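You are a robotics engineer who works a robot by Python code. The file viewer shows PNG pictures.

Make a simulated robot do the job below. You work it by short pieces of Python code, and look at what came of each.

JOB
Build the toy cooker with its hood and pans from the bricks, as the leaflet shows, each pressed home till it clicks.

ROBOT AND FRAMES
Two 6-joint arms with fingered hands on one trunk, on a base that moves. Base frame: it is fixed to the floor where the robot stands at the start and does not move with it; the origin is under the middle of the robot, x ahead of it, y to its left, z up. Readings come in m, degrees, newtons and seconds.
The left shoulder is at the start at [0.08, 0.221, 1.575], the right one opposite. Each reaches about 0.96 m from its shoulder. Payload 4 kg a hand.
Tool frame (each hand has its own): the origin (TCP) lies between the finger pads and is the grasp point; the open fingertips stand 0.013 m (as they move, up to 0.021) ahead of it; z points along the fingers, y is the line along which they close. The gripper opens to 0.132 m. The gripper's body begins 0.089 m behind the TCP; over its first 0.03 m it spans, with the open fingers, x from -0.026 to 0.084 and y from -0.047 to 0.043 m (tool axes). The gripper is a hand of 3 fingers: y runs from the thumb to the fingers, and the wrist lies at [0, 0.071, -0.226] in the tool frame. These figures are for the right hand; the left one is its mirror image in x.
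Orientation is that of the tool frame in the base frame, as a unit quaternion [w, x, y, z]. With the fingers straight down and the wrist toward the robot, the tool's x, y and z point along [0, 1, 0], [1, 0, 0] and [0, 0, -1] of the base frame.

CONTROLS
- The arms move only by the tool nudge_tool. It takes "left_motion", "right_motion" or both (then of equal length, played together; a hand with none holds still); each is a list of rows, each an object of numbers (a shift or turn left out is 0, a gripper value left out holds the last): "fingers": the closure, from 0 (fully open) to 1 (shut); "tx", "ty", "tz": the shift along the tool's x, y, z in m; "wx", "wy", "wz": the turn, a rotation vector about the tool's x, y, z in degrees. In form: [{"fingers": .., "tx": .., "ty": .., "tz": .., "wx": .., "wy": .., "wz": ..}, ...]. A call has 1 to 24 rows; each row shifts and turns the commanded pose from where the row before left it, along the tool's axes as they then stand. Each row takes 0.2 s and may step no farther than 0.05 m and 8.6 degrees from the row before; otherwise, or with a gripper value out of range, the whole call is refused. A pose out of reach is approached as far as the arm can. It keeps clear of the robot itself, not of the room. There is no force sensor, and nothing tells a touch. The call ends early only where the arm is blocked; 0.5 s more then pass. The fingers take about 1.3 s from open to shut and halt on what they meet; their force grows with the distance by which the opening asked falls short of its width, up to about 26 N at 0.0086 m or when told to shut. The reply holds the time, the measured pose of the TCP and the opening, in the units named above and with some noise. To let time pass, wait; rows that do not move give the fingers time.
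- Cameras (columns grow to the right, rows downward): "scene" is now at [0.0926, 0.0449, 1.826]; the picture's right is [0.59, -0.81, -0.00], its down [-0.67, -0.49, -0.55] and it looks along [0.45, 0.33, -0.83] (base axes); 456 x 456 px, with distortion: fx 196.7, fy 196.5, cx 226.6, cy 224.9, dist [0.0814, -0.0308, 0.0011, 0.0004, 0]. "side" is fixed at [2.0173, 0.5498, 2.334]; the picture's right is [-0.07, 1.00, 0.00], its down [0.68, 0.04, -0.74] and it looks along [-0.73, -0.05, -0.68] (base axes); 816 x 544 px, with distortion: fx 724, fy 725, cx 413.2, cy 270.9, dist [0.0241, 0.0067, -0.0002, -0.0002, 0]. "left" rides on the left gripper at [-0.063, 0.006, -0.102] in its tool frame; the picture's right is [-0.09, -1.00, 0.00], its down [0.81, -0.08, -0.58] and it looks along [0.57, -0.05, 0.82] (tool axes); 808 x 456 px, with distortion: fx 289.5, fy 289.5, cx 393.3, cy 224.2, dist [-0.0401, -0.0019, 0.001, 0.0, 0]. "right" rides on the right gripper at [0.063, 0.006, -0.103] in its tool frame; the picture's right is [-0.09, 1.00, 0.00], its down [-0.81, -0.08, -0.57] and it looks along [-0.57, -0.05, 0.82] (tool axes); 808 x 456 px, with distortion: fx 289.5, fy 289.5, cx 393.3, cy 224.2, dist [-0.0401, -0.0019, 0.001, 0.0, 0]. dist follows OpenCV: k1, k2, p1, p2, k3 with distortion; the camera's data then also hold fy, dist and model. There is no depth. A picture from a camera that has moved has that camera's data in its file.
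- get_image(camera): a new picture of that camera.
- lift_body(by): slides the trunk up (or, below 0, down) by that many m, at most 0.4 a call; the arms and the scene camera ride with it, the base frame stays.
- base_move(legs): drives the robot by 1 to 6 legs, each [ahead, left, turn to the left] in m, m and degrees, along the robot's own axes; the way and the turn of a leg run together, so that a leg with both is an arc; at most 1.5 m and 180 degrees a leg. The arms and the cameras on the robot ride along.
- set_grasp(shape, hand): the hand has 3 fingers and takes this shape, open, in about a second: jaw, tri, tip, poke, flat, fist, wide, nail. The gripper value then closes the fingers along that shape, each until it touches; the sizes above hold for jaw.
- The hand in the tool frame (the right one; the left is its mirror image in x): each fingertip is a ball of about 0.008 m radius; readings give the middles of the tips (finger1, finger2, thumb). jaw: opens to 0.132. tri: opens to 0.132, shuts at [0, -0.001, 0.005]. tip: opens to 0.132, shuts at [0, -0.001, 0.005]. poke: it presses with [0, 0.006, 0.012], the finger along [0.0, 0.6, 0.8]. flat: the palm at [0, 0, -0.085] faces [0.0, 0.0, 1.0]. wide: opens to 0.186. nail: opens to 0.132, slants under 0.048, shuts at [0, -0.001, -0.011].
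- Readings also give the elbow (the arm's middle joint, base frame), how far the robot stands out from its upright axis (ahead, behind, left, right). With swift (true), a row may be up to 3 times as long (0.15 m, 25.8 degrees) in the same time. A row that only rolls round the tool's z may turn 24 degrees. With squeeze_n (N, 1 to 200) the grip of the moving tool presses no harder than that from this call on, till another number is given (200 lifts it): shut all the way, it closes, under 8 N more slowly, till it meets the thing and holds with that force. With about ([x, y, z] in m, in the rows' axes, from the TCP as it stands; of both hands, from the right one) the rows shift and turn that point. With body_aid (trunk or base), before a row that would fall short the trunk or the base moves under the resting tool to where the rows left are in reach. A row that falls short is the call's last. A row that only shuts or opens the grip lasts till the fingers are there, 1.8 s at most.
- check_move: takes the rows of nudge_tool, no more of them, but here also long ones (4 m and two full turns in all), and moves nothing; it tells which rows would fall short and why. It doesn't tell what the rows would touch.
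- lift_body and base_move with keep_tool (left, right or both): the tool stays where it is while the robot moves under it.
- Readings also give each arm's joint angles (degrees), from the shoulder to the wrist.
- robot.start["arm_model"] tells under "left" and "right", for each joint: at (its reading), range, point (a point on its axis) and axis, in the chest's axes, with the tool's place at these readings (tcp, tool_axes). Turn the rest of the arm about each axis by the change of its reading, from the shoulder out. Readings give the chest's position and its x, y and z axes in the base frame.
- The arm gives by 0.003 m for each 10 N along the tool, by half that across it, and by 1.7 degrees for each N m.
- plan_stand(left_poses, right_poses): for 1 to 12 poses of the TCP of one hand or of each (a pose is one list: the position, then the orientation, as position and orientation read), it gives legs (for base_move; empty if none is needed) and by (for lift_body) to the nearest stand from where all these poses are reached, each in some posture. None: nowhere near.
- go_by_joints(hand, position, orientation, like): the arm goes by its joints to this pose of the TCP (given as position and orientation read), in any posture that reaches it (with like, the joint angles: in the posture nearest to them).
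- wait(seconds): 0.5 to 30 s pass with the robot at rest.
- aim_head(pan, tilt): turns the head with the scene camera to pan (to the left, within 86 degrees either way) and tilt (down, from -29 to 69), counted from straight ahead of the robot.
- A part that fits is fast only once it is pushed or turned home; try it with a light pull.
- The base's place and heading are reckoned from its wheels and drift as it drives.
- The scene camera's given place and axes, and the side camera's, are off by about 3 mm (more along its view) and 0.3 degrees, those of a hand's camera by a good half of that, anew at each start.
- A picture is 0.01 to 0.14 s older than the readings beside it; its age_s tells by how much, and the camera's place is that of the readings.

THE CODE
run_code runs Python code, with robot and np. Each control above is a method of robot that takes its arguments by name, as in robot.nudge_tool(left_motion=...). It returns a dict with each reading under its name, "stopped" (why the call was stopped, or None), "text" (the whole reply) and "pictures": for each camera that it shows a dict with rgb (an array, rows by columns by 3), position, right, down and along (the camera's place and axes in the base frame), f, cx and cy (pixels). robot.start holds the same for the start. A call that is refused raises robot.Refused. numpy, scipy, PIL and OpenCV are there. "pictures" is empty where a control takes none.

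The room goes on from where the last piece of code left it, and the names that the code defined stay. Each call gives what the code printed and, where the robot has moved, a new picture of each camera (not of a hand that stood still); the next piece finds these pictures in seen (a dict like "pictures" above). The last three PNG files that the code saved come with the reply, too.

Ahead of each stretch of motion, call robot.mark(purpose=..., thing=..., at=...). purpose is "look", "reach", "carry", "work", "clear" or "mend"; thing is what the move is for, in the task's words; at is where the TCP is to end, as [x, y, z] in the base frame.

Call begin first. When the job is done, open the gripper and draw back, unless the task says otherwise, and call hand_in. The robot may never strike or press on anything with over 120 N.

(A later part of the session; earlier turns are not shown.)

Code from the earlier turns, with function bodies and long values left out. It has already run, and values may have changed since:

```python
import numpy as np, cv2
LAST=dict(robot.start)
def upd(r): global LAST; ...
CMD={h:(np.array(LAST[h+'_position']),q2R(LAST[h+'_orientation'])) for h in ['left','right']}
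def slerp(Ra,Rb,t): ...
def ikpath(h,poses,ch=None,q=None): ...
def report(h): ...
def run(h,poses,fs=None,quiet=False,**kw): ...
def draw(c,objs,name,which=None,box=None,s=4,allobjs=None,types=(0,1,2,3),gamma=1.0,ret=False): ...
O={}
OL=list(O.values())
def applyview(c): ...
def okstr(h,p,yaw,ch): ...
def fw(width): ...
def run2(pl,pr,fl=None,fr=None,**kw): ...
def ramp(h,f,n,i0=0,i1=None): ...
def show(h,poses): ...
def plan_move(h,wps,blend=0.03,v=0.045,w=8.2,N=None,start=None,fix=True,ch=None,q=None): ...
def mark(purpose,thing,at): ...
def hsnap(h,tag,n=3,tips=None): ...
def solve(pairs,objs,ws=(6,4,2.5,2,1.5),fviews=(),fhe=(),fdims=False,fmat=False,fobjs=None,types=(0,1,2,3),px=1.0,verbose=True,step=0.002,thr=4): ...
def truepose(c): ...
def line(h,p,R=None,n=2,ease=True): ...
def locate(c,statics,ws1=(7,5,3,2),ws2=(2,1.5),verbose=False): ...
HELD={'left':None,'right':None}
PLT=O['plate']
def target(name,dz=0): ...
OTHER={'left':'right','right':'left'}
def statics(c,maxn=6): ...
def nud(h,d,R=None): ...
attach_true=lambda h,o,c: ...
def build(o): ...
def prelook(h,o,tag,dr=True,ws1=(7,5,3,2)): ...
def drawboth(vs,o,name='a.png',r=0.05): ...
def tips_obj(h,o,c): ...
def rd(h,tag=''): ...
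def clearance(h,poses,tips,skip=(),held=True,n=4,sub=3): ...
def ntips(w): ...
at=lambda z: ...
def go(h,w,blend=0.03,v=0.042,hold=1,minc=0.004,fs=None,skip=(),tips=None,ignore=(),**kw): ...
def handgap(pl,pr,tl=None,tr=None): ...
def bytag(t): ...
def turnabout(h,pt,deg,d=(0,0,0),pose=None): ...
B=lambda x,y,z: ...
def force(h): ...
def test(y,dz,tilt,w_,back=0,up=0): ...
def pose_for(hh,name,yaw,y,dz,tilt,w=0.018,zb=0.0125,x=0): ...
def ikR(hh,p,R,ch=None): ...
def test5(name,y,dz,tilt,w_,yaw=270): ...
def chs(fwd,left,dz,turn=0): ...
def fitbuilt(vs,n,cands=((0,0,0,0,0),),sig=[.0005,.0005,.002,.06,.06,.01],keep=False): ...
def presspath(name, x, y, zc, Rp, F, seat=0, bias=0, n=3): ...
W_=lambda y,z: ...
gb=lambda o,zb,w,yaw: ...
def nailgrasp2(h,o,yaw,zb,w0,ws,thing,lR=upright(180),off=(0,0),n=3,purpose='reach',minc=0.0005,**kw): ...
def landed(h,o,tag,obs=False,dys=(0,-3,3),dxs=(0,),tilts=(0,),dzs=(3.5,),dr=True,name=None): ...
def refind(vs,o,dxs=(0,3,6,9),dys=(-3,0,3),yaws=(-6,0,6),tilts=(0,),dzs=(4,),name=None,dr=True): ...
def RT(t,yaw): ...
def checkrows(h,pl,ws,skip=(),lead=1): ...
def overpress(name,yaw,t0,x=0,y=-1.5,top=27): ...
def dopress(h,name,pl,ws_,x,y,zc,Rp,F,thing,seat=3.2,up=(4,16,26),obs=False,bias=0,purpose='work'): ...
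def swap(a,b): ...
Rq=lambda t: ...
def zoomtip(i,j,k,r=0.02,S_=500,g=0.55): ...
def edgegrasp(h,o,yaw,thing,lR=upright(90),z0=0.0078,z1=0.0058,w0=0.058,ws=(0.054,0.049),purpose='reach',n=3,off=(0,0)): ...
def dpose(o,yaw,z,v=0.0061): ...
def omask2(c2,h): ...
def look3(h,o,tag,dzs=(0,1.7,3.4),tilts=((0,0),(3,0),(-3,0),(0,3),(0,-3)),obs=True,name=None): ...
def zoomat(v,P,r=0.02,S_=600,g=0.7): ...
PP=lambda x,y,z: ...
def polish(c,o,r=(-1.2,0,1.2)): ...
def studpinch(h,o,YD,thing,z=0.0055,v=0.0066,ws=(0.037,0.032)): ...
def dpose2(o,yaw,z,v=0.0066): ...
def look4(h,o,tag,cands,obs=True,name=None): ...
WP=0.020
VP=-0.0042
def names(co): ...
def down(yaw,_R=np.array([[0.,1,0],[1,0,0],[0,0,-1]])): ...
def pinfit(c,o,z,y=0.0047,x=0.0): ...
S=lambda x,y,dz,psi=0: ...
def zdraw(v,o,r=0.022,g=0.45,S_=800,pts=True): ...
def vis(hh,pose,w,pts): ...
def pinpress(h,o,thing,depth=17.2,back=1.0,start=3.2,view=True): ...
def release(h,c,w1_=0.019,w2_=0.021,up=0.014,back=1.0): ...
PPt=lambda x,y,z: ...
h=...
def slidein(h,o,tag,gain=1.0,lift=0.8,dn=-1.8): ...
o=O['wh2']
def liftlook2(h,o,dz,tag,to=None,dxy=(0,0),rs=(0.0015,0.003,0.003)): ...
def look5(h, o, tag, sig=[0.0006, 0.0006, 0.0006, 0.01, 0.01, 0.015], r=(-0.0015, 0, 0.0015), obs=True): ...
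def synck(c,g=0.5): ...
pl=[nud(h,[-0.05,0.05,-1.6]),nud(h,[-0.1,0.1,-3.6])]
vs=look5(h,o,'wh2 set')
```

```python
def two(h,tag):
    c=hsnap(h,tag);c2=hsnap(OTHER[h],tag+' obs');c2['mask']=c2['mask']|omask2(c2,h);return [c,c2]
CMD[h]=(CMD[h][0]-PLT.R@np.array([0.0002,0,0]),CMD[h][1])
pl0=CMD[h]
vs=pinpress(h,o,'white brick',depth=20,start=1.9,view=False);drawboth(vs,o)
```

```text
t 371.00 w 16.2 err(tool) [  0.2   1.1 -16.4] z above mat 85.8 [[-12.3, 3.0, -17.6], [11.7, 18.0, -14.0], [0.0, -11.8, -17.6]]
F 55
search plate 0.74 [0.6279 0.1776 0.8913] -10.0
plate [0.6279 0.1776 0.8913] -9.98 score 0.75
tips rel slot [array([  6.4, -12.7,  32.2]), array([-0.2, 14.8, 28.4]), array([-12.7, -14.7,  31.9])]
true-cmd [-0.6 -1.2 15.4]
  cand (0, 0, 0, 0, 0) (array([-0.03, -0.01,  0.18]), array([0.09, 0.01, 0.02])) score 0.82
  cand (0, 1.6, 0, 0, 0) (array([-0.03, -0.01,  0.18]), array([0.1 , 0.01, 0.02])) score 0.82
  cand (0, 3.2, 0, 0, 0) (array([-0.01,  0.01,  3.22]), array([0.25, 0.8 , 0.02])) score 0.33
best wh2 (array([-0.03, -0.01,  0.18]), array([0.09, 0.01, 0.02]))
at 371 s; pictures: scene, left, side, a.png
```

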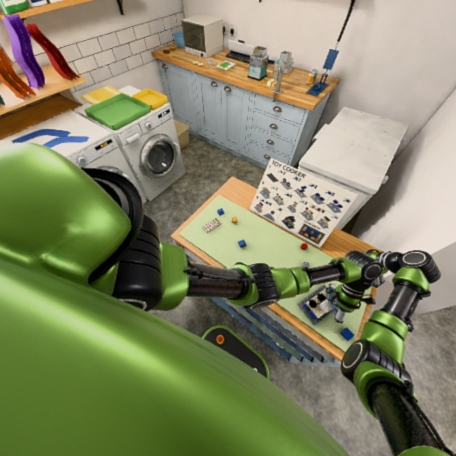

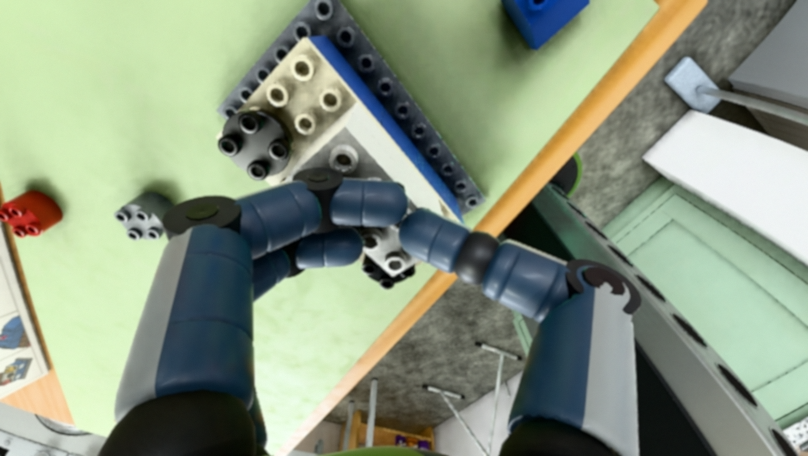

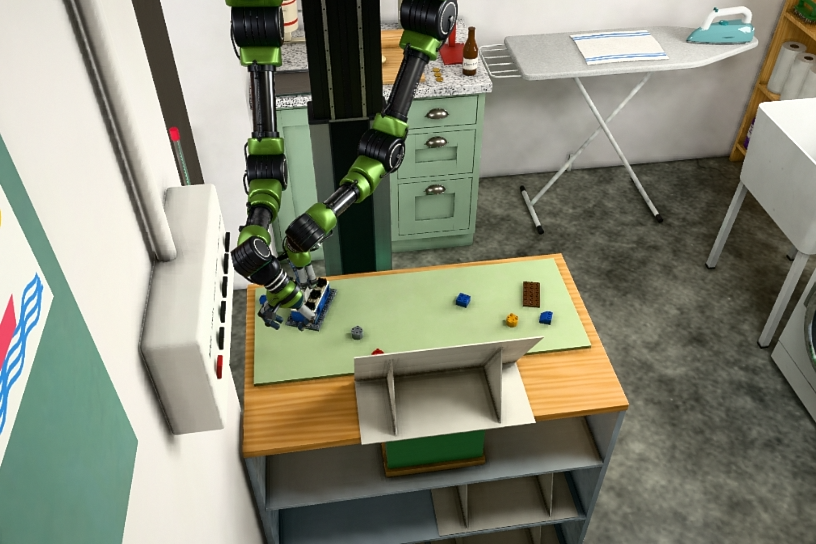

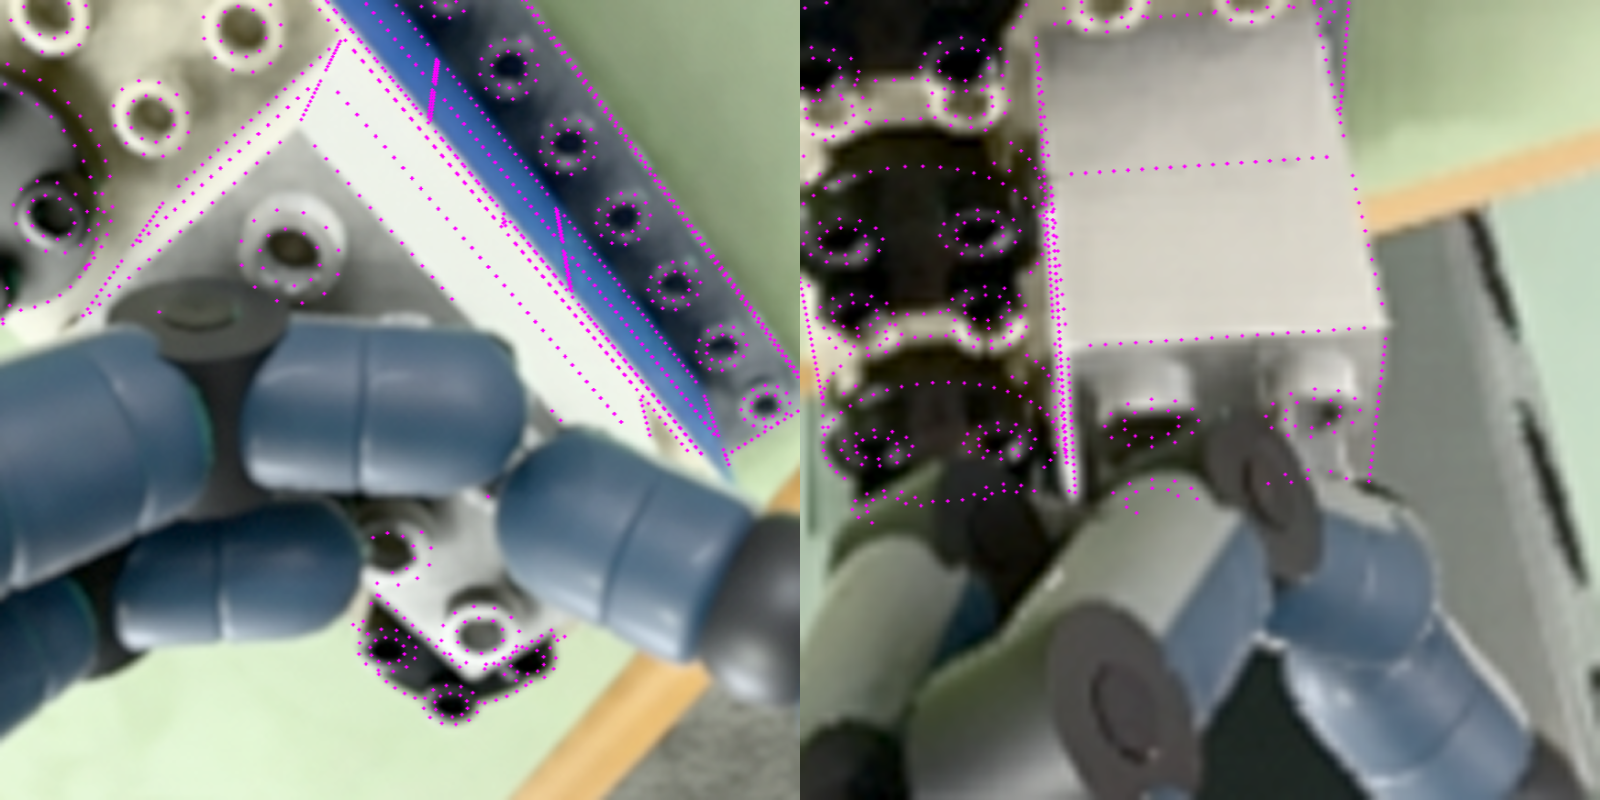

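```python
build(O['wh2']);x=O['red']
for fwd,dz in((0,0),(0,-0.04),(0,-0.08),(0.04,0),(0.08,0),(0.05,-0.04)):
    c_=chs(fwd,0,dz);print(fwd,dz,'L',[okstr('left',x.p+[0,0,z],y,c_) for z in(0.019,) for y in(97.8,170)],'R',[okstr('right',x.p+[0,0,0.019],y,c_) for y in(232.8,265,277.8)],'Rslot',[okstr('right',target('red')[0]+[0,0,0.04],y,c_) for y in(215,305)])
for dz in(0,0.05,0.1,0.15):
    c_=chs(0,0,dz);print(dz,'R far slope',[okstr('right',target('slopeR')[0]+[0,0,z],80,c_) for z in(-0.005,0.02)],'pick',[okstr('right',O['slopeR'].p+[0,0,0.002],y,c_) for y in(265.6,355,85.6)],'grey',[okstr('right',O['grey'].p+[0,0,0.019],y,c_) for y in(178.7,88.7)],okstr('right',target('grey')[0]+[0,0,0.04],125,c_),'L far',okstr('left',target('slopeR')[0]+[0,0,0.0],260,c_))
print(LAST['text'][-1500:] if 'text' in LAST else '')
```

```text
0 0 L ['  97[ 22, -67,  84]X', ' 170[ 36, -34, 172]X'] R [' 232[ 33, -37, 141] ', ' 265[ 19, -51,  99]X', ' 277[ 22, -61,  90]X'] Rslot [' 215[103, -67, 160] ', ' 305[ 85,-114,  78] ']
0 -0.04 L ['  97[ 19, -68,  84]X', ' 170[ 49, -44, 172]X'] R [' 232[ 47, -47, 147] ', ' 265[ 32, -59, 106] ', ' 277[ 12, -60,  87]X'] Rslot [' 215[109, -73, 161] ', ' 305[ 91,-115,  83]X']
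0 -0.08 L ['  97[ 31, -75,  90] ', ' 170[ 58, -51, 172]X'] R [' 232[ 56, -54, 150] ', ' 265[ 45, -67, 112] ', ' 277[ 38, -72,  99] '] Rslot [' 215[113, -80, 163] ', ' 305[ 96,-115,  88]X']
0.04 0 L ['  97[ 22, -66,  82] ', ' 170[ 53, -41, 172]X'] R [' 232[ 51, -44, 148] ', ' 265[ 40, -58, 107] ', ' 277[ 32, -64,  92] '] Rslot [' 215[110, -67, 160] ', ' 305[ 94,-115,  80]X']
0.08 0 L ['  97[ 47, -74,  91] ', ' 170[ 65, -45,-172]X'] R [' 232[ 64, -48, 152] ', ' 265[ 56, -63, 112] ', ' 277[ 51, -70,  99] '] Rslot [' 215[116, -67, 161] ', ' 305[101,-115,  80]X']
0.05 -0.04 L ['  97[ 46, -77,  93] ', ' 170[ 65, -50, 172]X'] R [' 232[ 64, -53, 152] ', ' 265[ 56, -67, 114] ', ' 277[ 50, -73, 101] '] Rslot [' 215[117, -74, 162] ', ' 305[101,-115,  85]X']
0 R far slope ['  80[ 88,-115, -69]X', '  80[ 92,-115, -72]X'] pick [' 265[ 92, -92,  85] ', ' 355[ 80,-115,   7]X', '  85[ 89,-100, -76] '] grey [' 178[ 68, -56,-134] ', '  88[ 27, -96, -48] ']  125[111,-104,-111]  L far  260[ 40,-102, -63] 
0.05 R far slope ['  80[ 80,-113, -64] ', '  80[ 84,-115, -67]X'] pick [' 265[ 82, -86,  80] ', ' 355[ 68,-115,   6]X', '  85[ 79, -93, -71] '] grey [' 178[ 56, -47,-128] ', '  88[ 22, -90, -45]X']  125[105, -98,-105]  L far  260[ 12, -87, -53]X
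0.1 R far slope ['  80[ 70,-106, -58] ', '  80[ 75,-110, -61] '] pick [' 265[ 70, -79,  74] ', ' 355[ 54,-107,   5] ', '  85[ 67, -86, -65] '] grey [' 178[ 38, -37,-117] ', '  88[ 22, -87, -43]X']  125[ 97, -92,-100]  L far  260[ 22, -88, -54]X
0.15 R far slope ['  80[ 57, -98, -53] ', '  80[ 64,-102, -56] '] pick [' 265[ 54, -71,  67] ', ' 355[ 29, -92,   4] ', '  85[ 50, -77, -58] '] grey [' 178[  2, -21, -88]X', '  88[ 22, -84, -42]X']  125[ 89, -85, -94]  L far  260[ 22, -85, -52]X
taken
at 371 s; pictures: none, as the robot has not moved
```

```python
DZ=0.08;c8=chs(0,0,-DZ)
p_,R_t=truepose(vs[0]);pc,Rq=CMD['left'];base=np.r_[pc[:2]+Rq[:2,1]*0.0005,p_[2]]
rl=[(np.r_[pc[:2],(p_[2]+pc[2])/2],Rq)]+[(base+[0,0,z],Rq) for z in(0.002,0.0055,0.011,0.022)];fl=[None,fw(0.016),fw(0.018),None,None]
OBSL=(np.array([0.545,0.33,0.985+DZ]),down(135))
HELD['left']=None
pl=rl+plan_move('left',[(base+[-0.01,0.03,0.05],slerp(Rq,OBSL[1],0.2)),OBSL],start=rl[-1],v=0.035)
o=O['red'];YD=o.yaw+225;hv=dpose(o,YD,0.0185+0.03,VP);hv8=(hv[0]+[0,0,DZ],hv[1])
pr=[CMD['right']]*6+plan_move('right',[hv8],v=0.025)
n=max(len(pl),len(pr))+1;pl+=[pl[-1]]*(n-len(pl));pr+=[pr[-1]]*(n-len(pr));fl+=[None]*(n-len(fl));fr=ramp('right',fw(WP),n,6,n-3)
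show('left',pl);show('right',pr);c1=checkrows('left',pl[4:],[0.018]*(n-4));c2=checkrows('right',pr+[hv,dpose(o,YD,0.03,VP)],[0.044]*6+[0.02]*(n-4));print(handgap(pl,pr),n)
cl=clearance('right',[hv,dpose(o,YD,0.0185,VP)],ntips(0.02),skip=(o,))
print([k for k in robot.start if 'trunk' in k or 'chest' in k or 'lift' in k],{k:v for k,v in robot.start['arm_model'].items() if k not in('left','right')})
```

```text
left 20 rows; max err 0.0000 q4 min 52 q6 min -108.6 q7 [ 67. 154.] bad rows [] z min 0.968
right 20 rows; max err 0.0000 q4 min 45 q6 min -84.6 q7 [106. 104.] bad rows [] z min 0.987
rows clear: wh2 15.2 T0.0.00@0 w18 | wh1 34.4 T0.0.00@0 w18 | pan2 48.3 f0.0.00@0 w18 | pan1 52.6 f0.0.00@0 w18 ik 1e-05
rows clear: red 8.8 T0.0.00@21 w20 | leaf 31.8 body@21 w20 | mat 32.2 T0.0.00@21 w20 | grey 51.8 f0.1.00@21 w20 ik 0.01981
(np.float64(0.03404991518561583), 0) 20
clear mm: mat 20.7 T0.0.00@1.0 | leaf 26.0 body@1.0 | grey 47.4 f0.1.00@1.0
['trunk travel left (down, up)', 'chest position', 'chest axes'] {}
at 371 s; pictures: none, as the robot has not moved
```

```python
print(LAST['trunk travel left (down, up)'],LAST['chest position'])
def trunk(by):
    z0=LAST['chest position'][2];r=upd(robot.lift_body(by=by));print('stopped',r['stopped'],'chest',LAST['chest position'],'travel',LAST['trunk travel left (down, up)'])
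    for hh in('left','right'): CMD[hh]=(CMD[hh][0]+[0,0,by],CMD[hh][1]);report(hh)
if abs(LAST['trunk travel left (down, up)'][0])>DZ:
    mark('reach','red round brick',hv[0]);run2(pl,pr,fl,fr)
    trunk(-DZ);ch=chs(0,0,0,0);h='right';c=prelook(h,o,'red hover')
```

```text
[-0.788, 0.052] [0.1282, 0.2391, 1.5354]
left t=376.1 pos [0.5461 0.3296 1.0643] err mm [ 1.1 -0.4 -0.7] rot err [-0.36 -0.03 -0.48] grip 0.0172 q [-27.1, -2.1, 0.0, 121.0, 19.3, -83.0, 153.6] chest z 1.5354 stopped None
right t=376.1 pos [0.8012 0.3832 1.0218] err mm [ 0.7 -0.7  2. ] rot err [-0.34 -0.14 -0.55] grip 0.0197 q [-14.5, 40.8, 0.0, 51.1, 37.9, -79.3, 106.0] chest z 1.5354 stopped None
stopped None chest [0.133, 0.2392, 1.4568] travel [-0.708, 0.132]
left t=377.7 pos [0.5456 0.3301 0.9857] err mm [0.6 0.1 0.7] rot err [-0.32 -0.13  0.03] grip 0.0172 q [-27.2, -2.2, 0.0, 120.8, 18.9, -82.7, 154.1] chest z 1.4568 stopped None
right t=377.7 pos [0.8013 0.3831 0.9423] err mm [ 0.8 -0.8  2.5] rot err [-0.34 -0.14 -0.55] grip 0.0197 q [-14.4, 40.9, 0.0, 50.8, 37.9, -79.2, 105.9] chest z 1.4568 stopped None
red hover/red:133/142 0.20 |
red [0.8021 0.3776 0.8913] yaw 53.29 moved mm [ 1.1 -2.2  0. ] deg 0.5 dl [-0.  -0.1  0.2  0.1 -0.1 -0.1]
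true-cmd mm [ 1.66 -2.52  2.24] deg [-0.27 -0.1  -0.52] | true-meas [ 0.83 -1.68 -0.3 ]
at 378 s; pictures: scene, right, left, side, a.png
```

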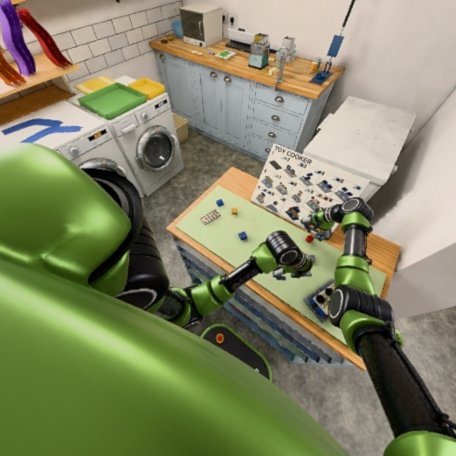

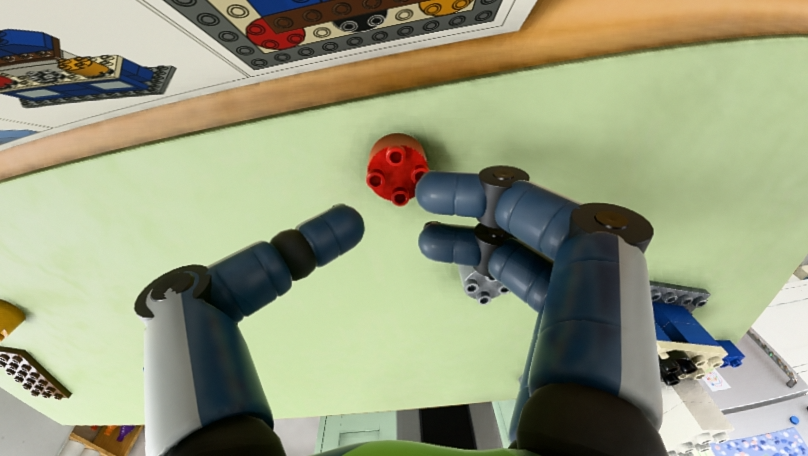

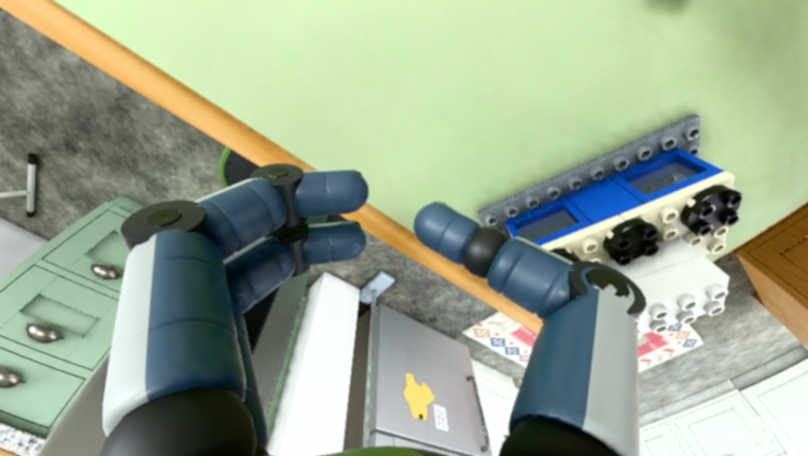

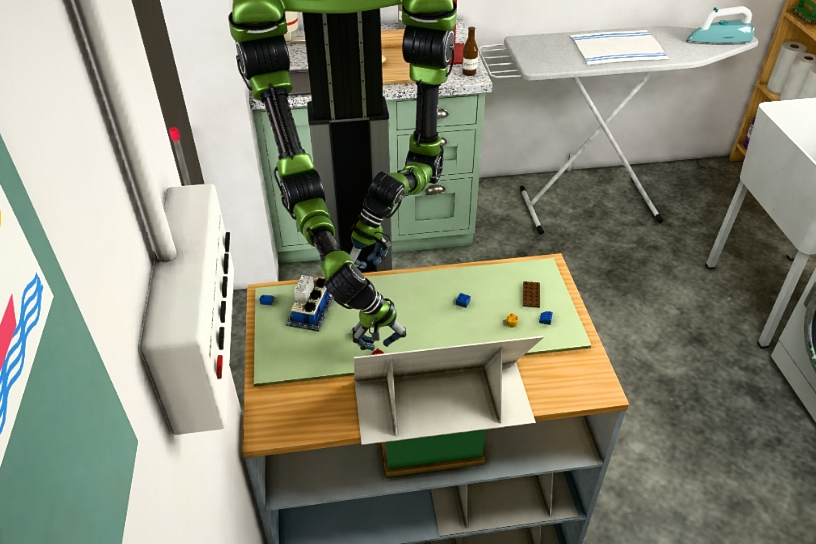

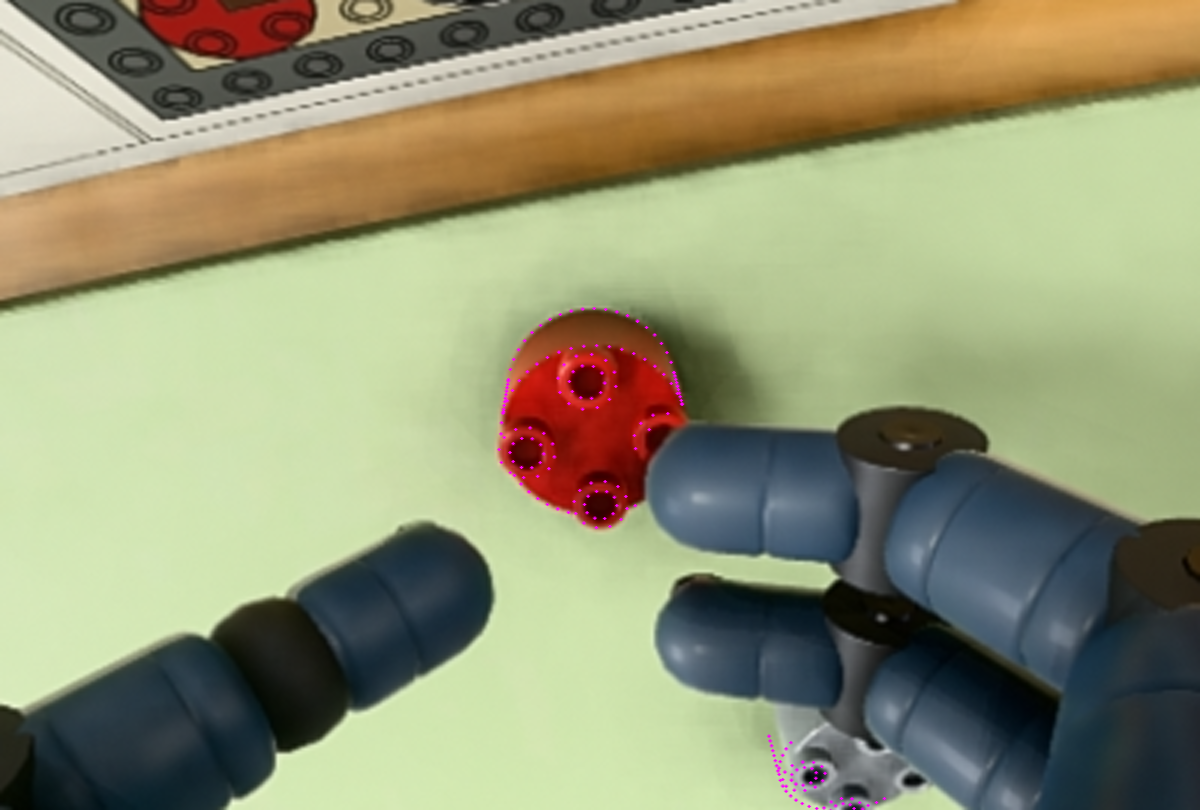

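```python
YD=o.yaw+225;g=dpose(o,YD,0.0128+0.0066,-0.0044);pl=line(h,*g,3)+[g];assert ikpath(h,pl)[1].max()<5e-4
mark('reach','red round brick',g[0]);run(h,pl,quiet=True);rd(h)
def peek2(h,o,tag):
    # the part stands where it stood: place the camera by it and by the other parts
    c=hsnap(h,tag);c['st']=[x for x in statics(c,7) if x is not o];locate(c,[o],ws1=(6,4,3,2));solve([(c,[o]+c['st'])],OL,ws=(2,1.5,1.2),fviews=[c],fobjs={o:None},verbose=False)
    p_,R_t=truepose(c);print('part in tool',(R_t.T@(o.p-p_)*1000).round(1),'dl',(c['dl']*1000).round(1));tips_obj(h,o,c);draw(c,OL,'a.png',box=(240,60,560,300),s=4,gamma=0.7);return c
c=peek2(h,o,'red down')
```

```text
t 378.70 w 19.7 err(tool) [ 0.4 -2.6 -1. ] z above mat 20.4 [[11.9, 18.0, -9.4], [-11.4, 17.8, -11.6], [0.6, -18.7, -12.0]]
part in tool [-0.5  5.2 19.4] dl [ 0.4 -0.8 -0.   0.9  0.4 -0.5]
tips in brick frame [array([ -0.1, -17.7,  28.9]), array([-16.6,  -1.4,  31. ]), array([17.4, 16.5, 31.4])] tool-cmd [0.  2.4 0. ]
at 379 s; pictures: scene, right, side, a.png
```

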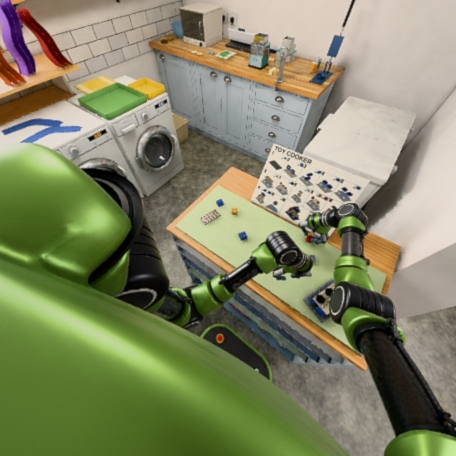

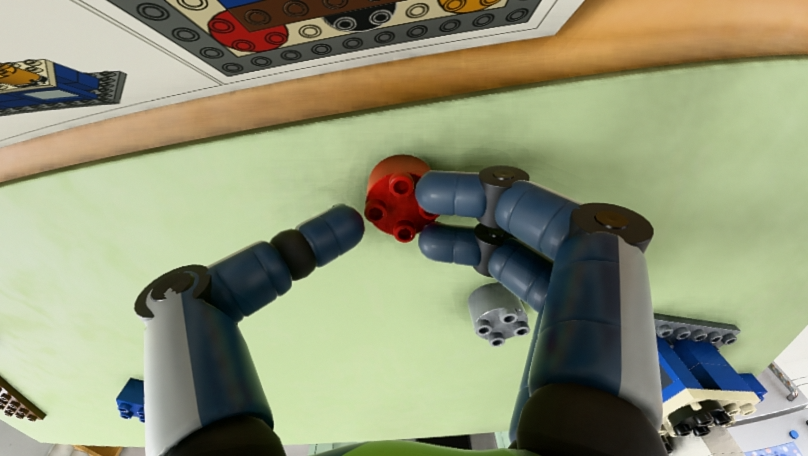

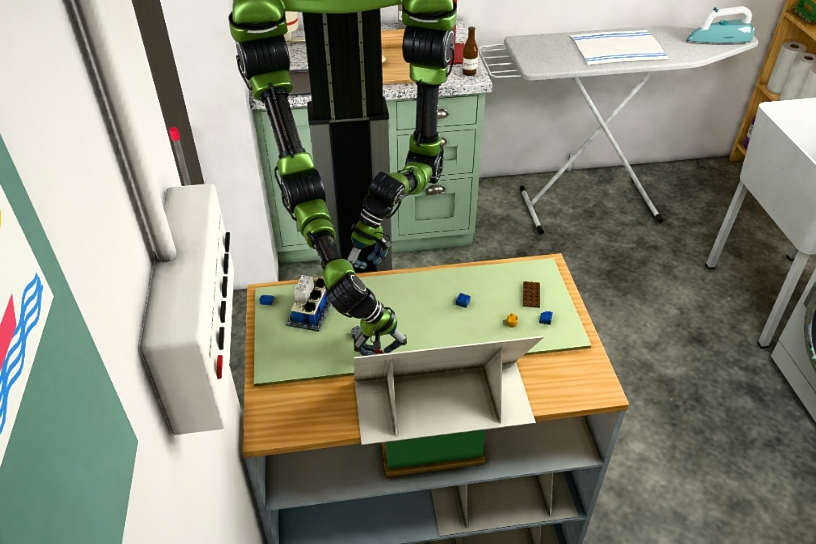

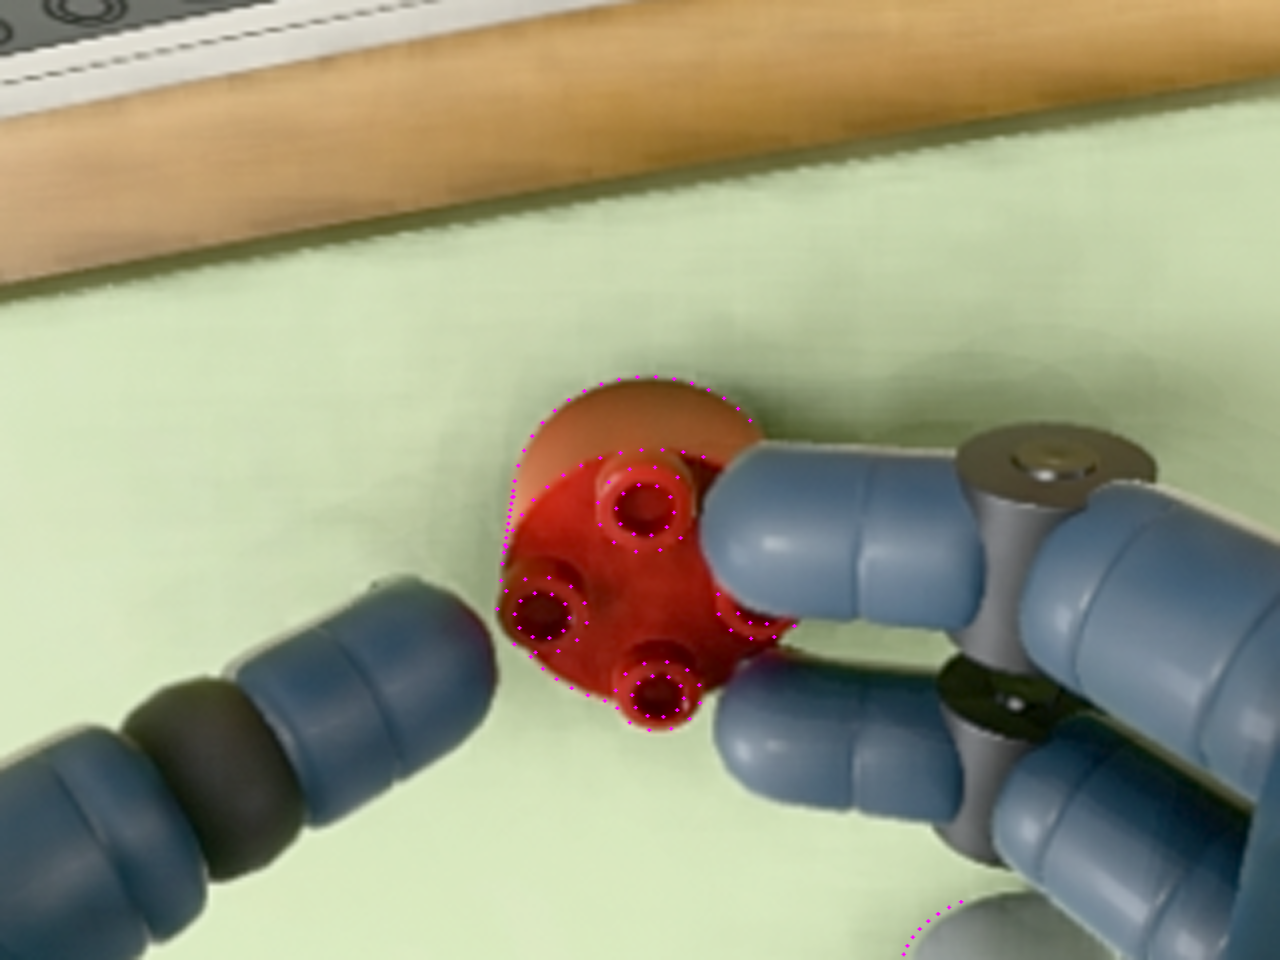

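```python
q=(CMD[h][0]+CMD[h][1]@np.array([-0.0003,0.0008,0.0007]),CMD[h][1])
run(h,[q,q,q],[None,fw(0.014),fw(0.0065)],quiet=True);rd(h,'closed')
if 0.0095<LAST[h+'_grip_width']<0.0160:
    c=liftlook2(h,o,0.03,'red lifted',to=('red round brick',target('red')[0]+[0,0,0.0186]),dxy=(-0.004,-0.004))
```

```text
closed t 380.30 w 12.1 err(tool) [ 0.7 -2.5 -0.5] z above mat 19.2 [[12.3, 13.6, -10.4], [-11.7, 14.3, -10.0], [0.4, -13.7, -13.7]]
lifted t 381.80 w 11.7 err(tool) [-1.1 -2.1  0.8] z above mat 47.9 [[12.3, 13.6, -10.4], [-11.7, 14.3, -10.0], [0.4, -13.7, -13.7]]
red lifted/red:73/78 0.15 |
red in tool mm [-0.24  4.84 19.24] z-axis tilt [-0.75 -1.89] yaw -44.35
score 0.62 above mat 28.5
tips in brick frame [array([  2.4, -16. ,  29.2]), array([-15.2,   0.3,  29.1]), array([13. , 11.7, 33.5])] tool-cmd [0. 0. 0.]
at 382 s; pictures: scene, right, side, a.png
```

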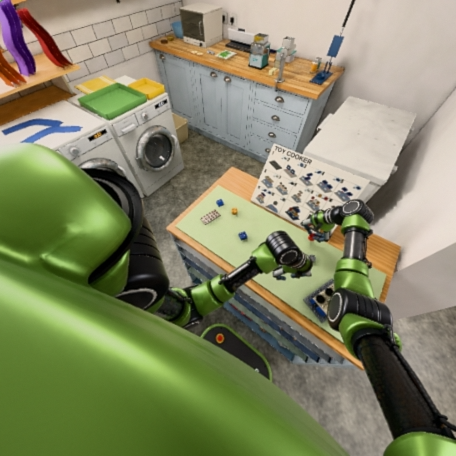

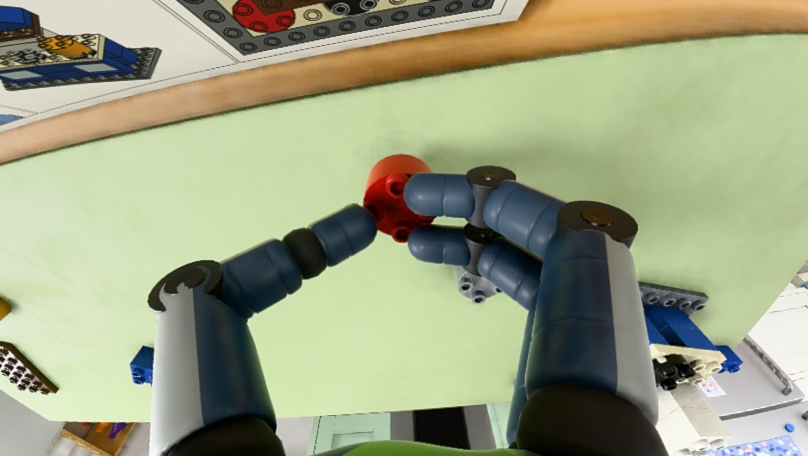

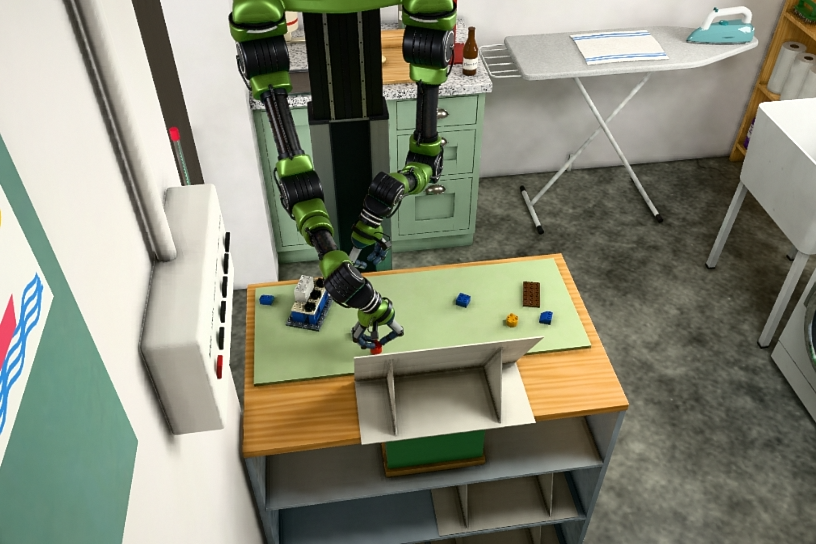

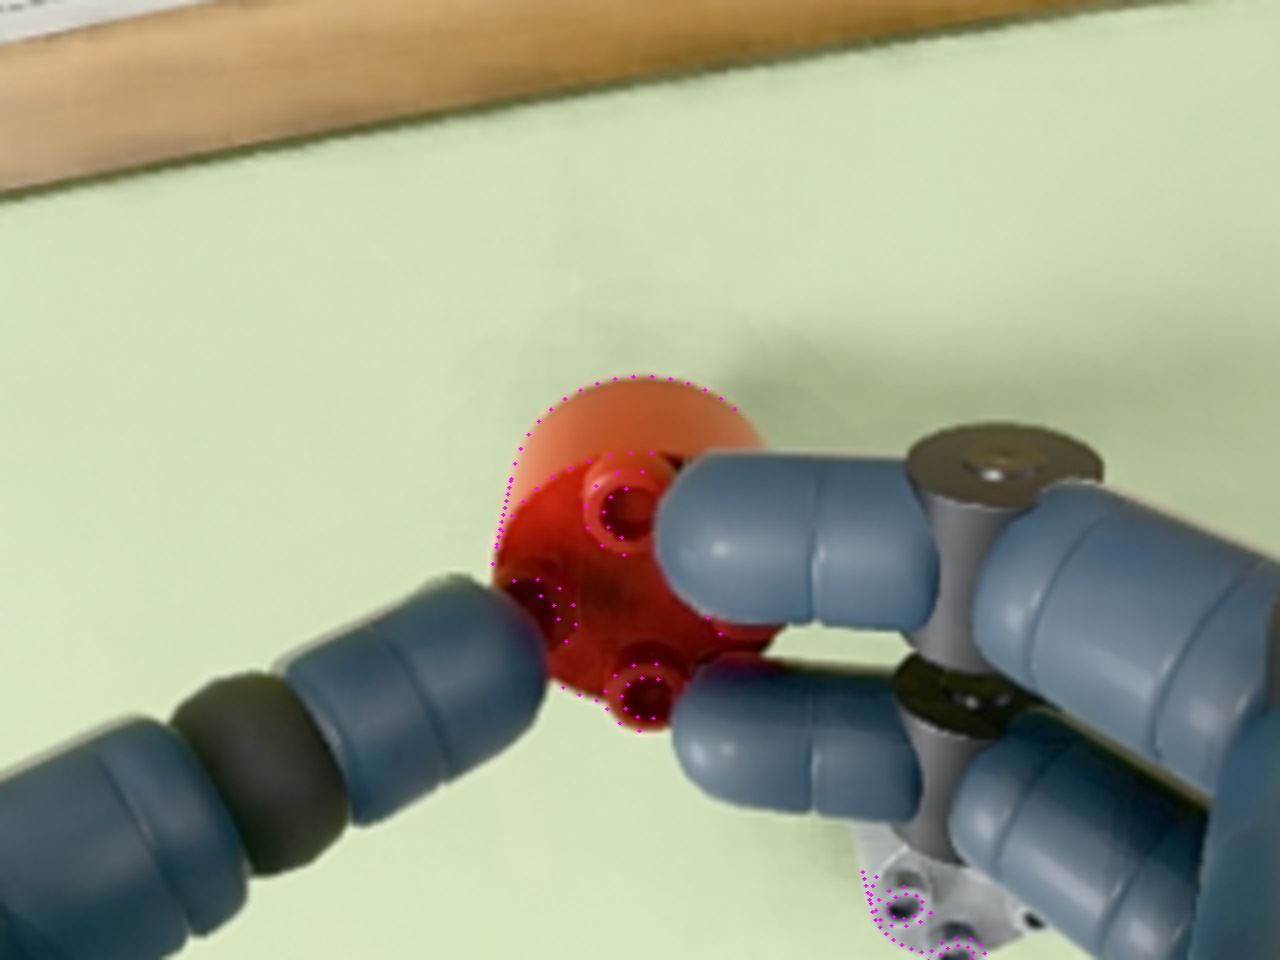

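```python
YL=PLT.yaw+225
cl=clearance(h,[S(0,0,4),S(0,0,-2.5)],ntips(0.015),held=False,skip=(o,))
hv=S(1.0,1.0,9);pa,Ra=CMD[h]
w=[(pa+[-0.03,-0.05,0.05],slerp(Ra,hv[1],0.35)),(hv[0]+[0.02,0.025,0.018],slerp(Ra,hv[1],0.95)),hv]
pl=plan_move(h,w,blend=0.025,v=0.036);g_=handgap([CMD['left']]*len(pl),pl);print(g_)
if g_[0]>0.02 and min(v[0] for k,v in cl.items())>0.002:
    ok=go(h,w,minc=0.0012,v=0.036,blend=0.025)
    if ok: vs=look5(h,o,'red hover slot',sig=[.0006,.0006,.0008,.02,.02,.015])
```

```text
clear mm: wh2 -8.6 f0.1.00@1.0 | wh1 8.5 f0.0.75@1.0 | pan1 15.2 f0.0.00@1.0 | pan2 20.2 f0.0.00@1.0
(np.float64(0.08722133542797843), 9)
at 382 s; pictures: none, as the robot has not moved
```

```python
import io,contextlib
for hh,n in(('right','red'),('left','yel')):
    for yw in(35,125,215,305):
        R_t=down(PLT.yaw+yw+10);ps=[(target(n)[0]-R_t[:,1]*0.0044+[0,0,0.0186+z],R_t) for z in(0.004,-0.0025)]
        print(hh,n,yw,end=' ');cl=clearance(hh,ps,ntips(0.015),held=False,skip=(O[n],))
for dz in(0.08,0.10,0.125):
    c_=chs(0,0,dz);print(dz,'R',[okstr('right',target('red')[0]+[0,0,z],305,c_) for z in(0.019,0.03,0.05)],'L',[okstr('left',target('yel')[0]+[0,0,z],35,c_) for z in(0.019,0.03,0.05)],'pick yel',[okstr('left',O['yel'].p+[0,0,0.019],y,c_) for y in(97.8,187.8)],'red now',okstr('right',CMD['right'][0]+[0,0,dz],278,c_))
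    print('    brown',okstr('left',O['brown'].p+[0,0,0.006],131.4,c_),'b22',okstr('left',O['b22'].p+[0,0,0.019],113.7,c_),'slopeL',okstr('left',O['slopeL'].p+[0,0,0.002],168.4,c_),'grey L',okstr('left',O['grey'].p+[0,0,0.019],88.7,c_),'grey R',[okstr('right',O['grey'].p+[0,0,0.019],y,c_) for y in(178.7,268.7)])
```

```text
right red 35 clear mm: wh2 -11.0 T0.0.25@1.0 | wh1 1.4 T0.0.00@1.0 | pan1 14.1 T0.0.00@1.0 | pan2 19.8 T0.0.00@1.0
right red 125 clear mm: wh2 7.2 f0.0.00@0.0 | wh1 10.4 f0.0.00@1.0 | pan1 14.1 T0.0.00@1.0 | pan2 19.8 f0.0.00@1.0
right red 215 clear mm: wh2 -7.6 f0.1.00@1.0 | wh1 9.0 f0.0.75@1.0 | pan1 14.1 T0.0.00@1.0 | pan2 19.8 f0.0.00@1.0
right red 305 clear mm: wh2 7.2 f0.0.00@1.0 | wh1 10.4 f0.0.00@1.0 | pan1 14.1 T0.0.00@1.0 | pan2 19.8 T0.0.00@1.0
left yel 35 clear mm: wh2 7.2 f0.0.00@0.0 | wh1 10.4 f0.0.00@1.0 | pan3 14.1 T0.0.00@1.0 | pan2 19.8 f0.0.00@1.0
left yel 125 clear mm: wh2 -11.0 T0.0.25@0.7 | wh1 1.4 T0.0.00@1.0 | pan3 14.1 T0.0.00@1.0 | pan2 19.8 T0.0.00@1.0
left yel 215 clear mm: wh2 7.2 f0.0.00@0.0 | wh1 10.4 f0.0.00@1.0 | pan3 14.1 T0.0.00@1.0 | pan2 19.8 T0.0.00@1.0
left yel 305 clear mm: wh2 -7.6 f0.1.00@1.0 | wh1 9.0 f0.0.75@1.0 | pan3 14.1 T0.0.00@1.0 | pan2 19.8 f0.0.00@1.0
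0.08 R [' 305[ 83,-111,  76] ', ' 305[ 85,-112,  77] ', ' 305[ 88,-115,  79]X'] L ['  35[ 69,-111,  68] ', '  35[ 71,-112,  69] ', '  35[ 74,-115,  72]X'] pick yel ['  97[ 33, -92,  58] ', ' 187[ 69, -50, 149] '] red now  278[ 49, -78, 104] 
    brown  131[ 63, -89,  80]  b22  113[ 81, -91,  88]  slopeL  168[ 47, -57, 110]  grey L   88[ 41, -75,  86]  grey R [' 178[ 69, -56,-134] ', ' 268[ 62, -70, 106] ']
0.1 R [' 305[ 80,-108,  74] ', ' 305[ 82,-110,  75] ', ' 305[ 85,-112,  77] '] L ['  35[ 65,-108,  66] ', '  35[ 68,-110,  67] ', '  35[ 71,-112,  69] '] pick yel ['  97[ 17, -85,  53] ', ' 187[ 64, -47, 148] '] red now  278[ 49, -78, 104] 
    brown  131[ 58, -86,  78]  b22  113[ 77, -89,  86]  slopeL  168[ 39, -53, 106]  grey L   88[ 33, -71,  82]  grey R [' 178[ 65, -53,-132] ', ' 268[ 57, -66, 104] ']
0.125 R [' 305[ 75,-105,  71] ', ' 305[ 77,-107,  72] ', ' 305[ 81,-109,  74] '] L ['  35[ 60,-104,  63] ', '  35[ 62,-106,  64] ', '  35[ 67,-109,  67] '] pick yel ['  97[ 22, -85,  53]X', ' 187[ 58, -42, 145] '] red now  278[ 49, -78, 104] 
    brown  131[ 51, -82,  74]  b22  113[ 71, -85,  83]  slopeL  168[ 25, -46,  98]  grey L   88[ 10, -61,  71]X grey R [' 178[ 58, -48,-129] ', ' 268[ 50, -62, 100] ']
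at 382 s; pictures: none, as the robot has not moved
```

```python
YL=PLT.yaw+315
mark('carry','red round brick',S(0,0,0)[0]);trunk(0.09);ch=chs(0,0,0,0)
hv=S(1.5,1.5,9);pa,Ra=CMD[h]
w=[(hv[0]+[0.02,0.035,0.025],slerp(Ra,hv[1],0.8)),hv]
pl=plan_move(h,w,blend=0.025,v=0.036);g_=handgap([CMD['left']]*len(pl),pl);print(g_)
if g_[0]>0.02:
    ok=go(h,w,minc=0.0012,v=0.036,blend=0.025)
    if ok: vs=look5(h,o,'red hover slot',sig=[.0006,.0006,.0008,.02,.02,.015])
```

```text
stopped None chest [0.1327, 0.2387, 1.5463] travel [-0.798, 0.042]
left t=383.3 pos [0.5436 0.3303 1.0725] err mm [-1.4  0.3 -2.5] rot err [-0.26  0.02  0.03] grip 0.0172 q [-27.3, -2.2, 0.0, 120.8, 18.9, -82.7, 154.2] chest z 1.5463 stopped None
right t=383.3 pos [0.7951 0.3793 1.0293] err mm [-0.3 -0.4  0.3] rot err [-0.06  0.14  0.2 ] grip 0.0117 q [-14.2, 39.6, 0.0, 52.7, 38.3, -80.3, 105.1] chest z 1.5463 stopped None
(np.float64(0.06621150684520338), 5)
right 9 rows; max err 0.0000 q4 min 55 q6 min -112.2 q7 [103.  76.] bad rows [] z min 0.977
clear mm: wh1 2.3 held@7.0 | wh2 2.3 held@7.0 | pan1 4.8 held@7.0 | cream1 11.2 held@7.0
right t=385.6 pos [0.6783 0.1899 0.9779] err mm [ 0.7 -0.1  0.6] rot err [0.05 0.34 0.35] grip 0.0116 q [1.3, 15.2, 0.0, 82.7, 40.9, -113.4, 76.5] chest z 1.5451 stopped None
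right score 0.70 [ 0.4  1.2  0.2  1.3 -1.7  2.2]
left score 0.51 [ 0.1  0.5  0.5 -0.2  0.4  2.7]
red hover slot/red:73/78 0.24 | red hover slot/plate:546/552 0.41 | red hover slot obs/red:33/36 0.31 | red hover slot obs/plate:484/542 0.39 |
ERR (array([-0.  , -0.31,  9.5 ]), array([ 0.12,  0.42, -0.12])) | plate [0.6282 0.178  0.8913] -9.67 | tool-cmd [-1.54 -1.24  0.17] in tool [ 0.    5.   18.89]
at 386 s; pictures: scene, right, left, side, a.png
```

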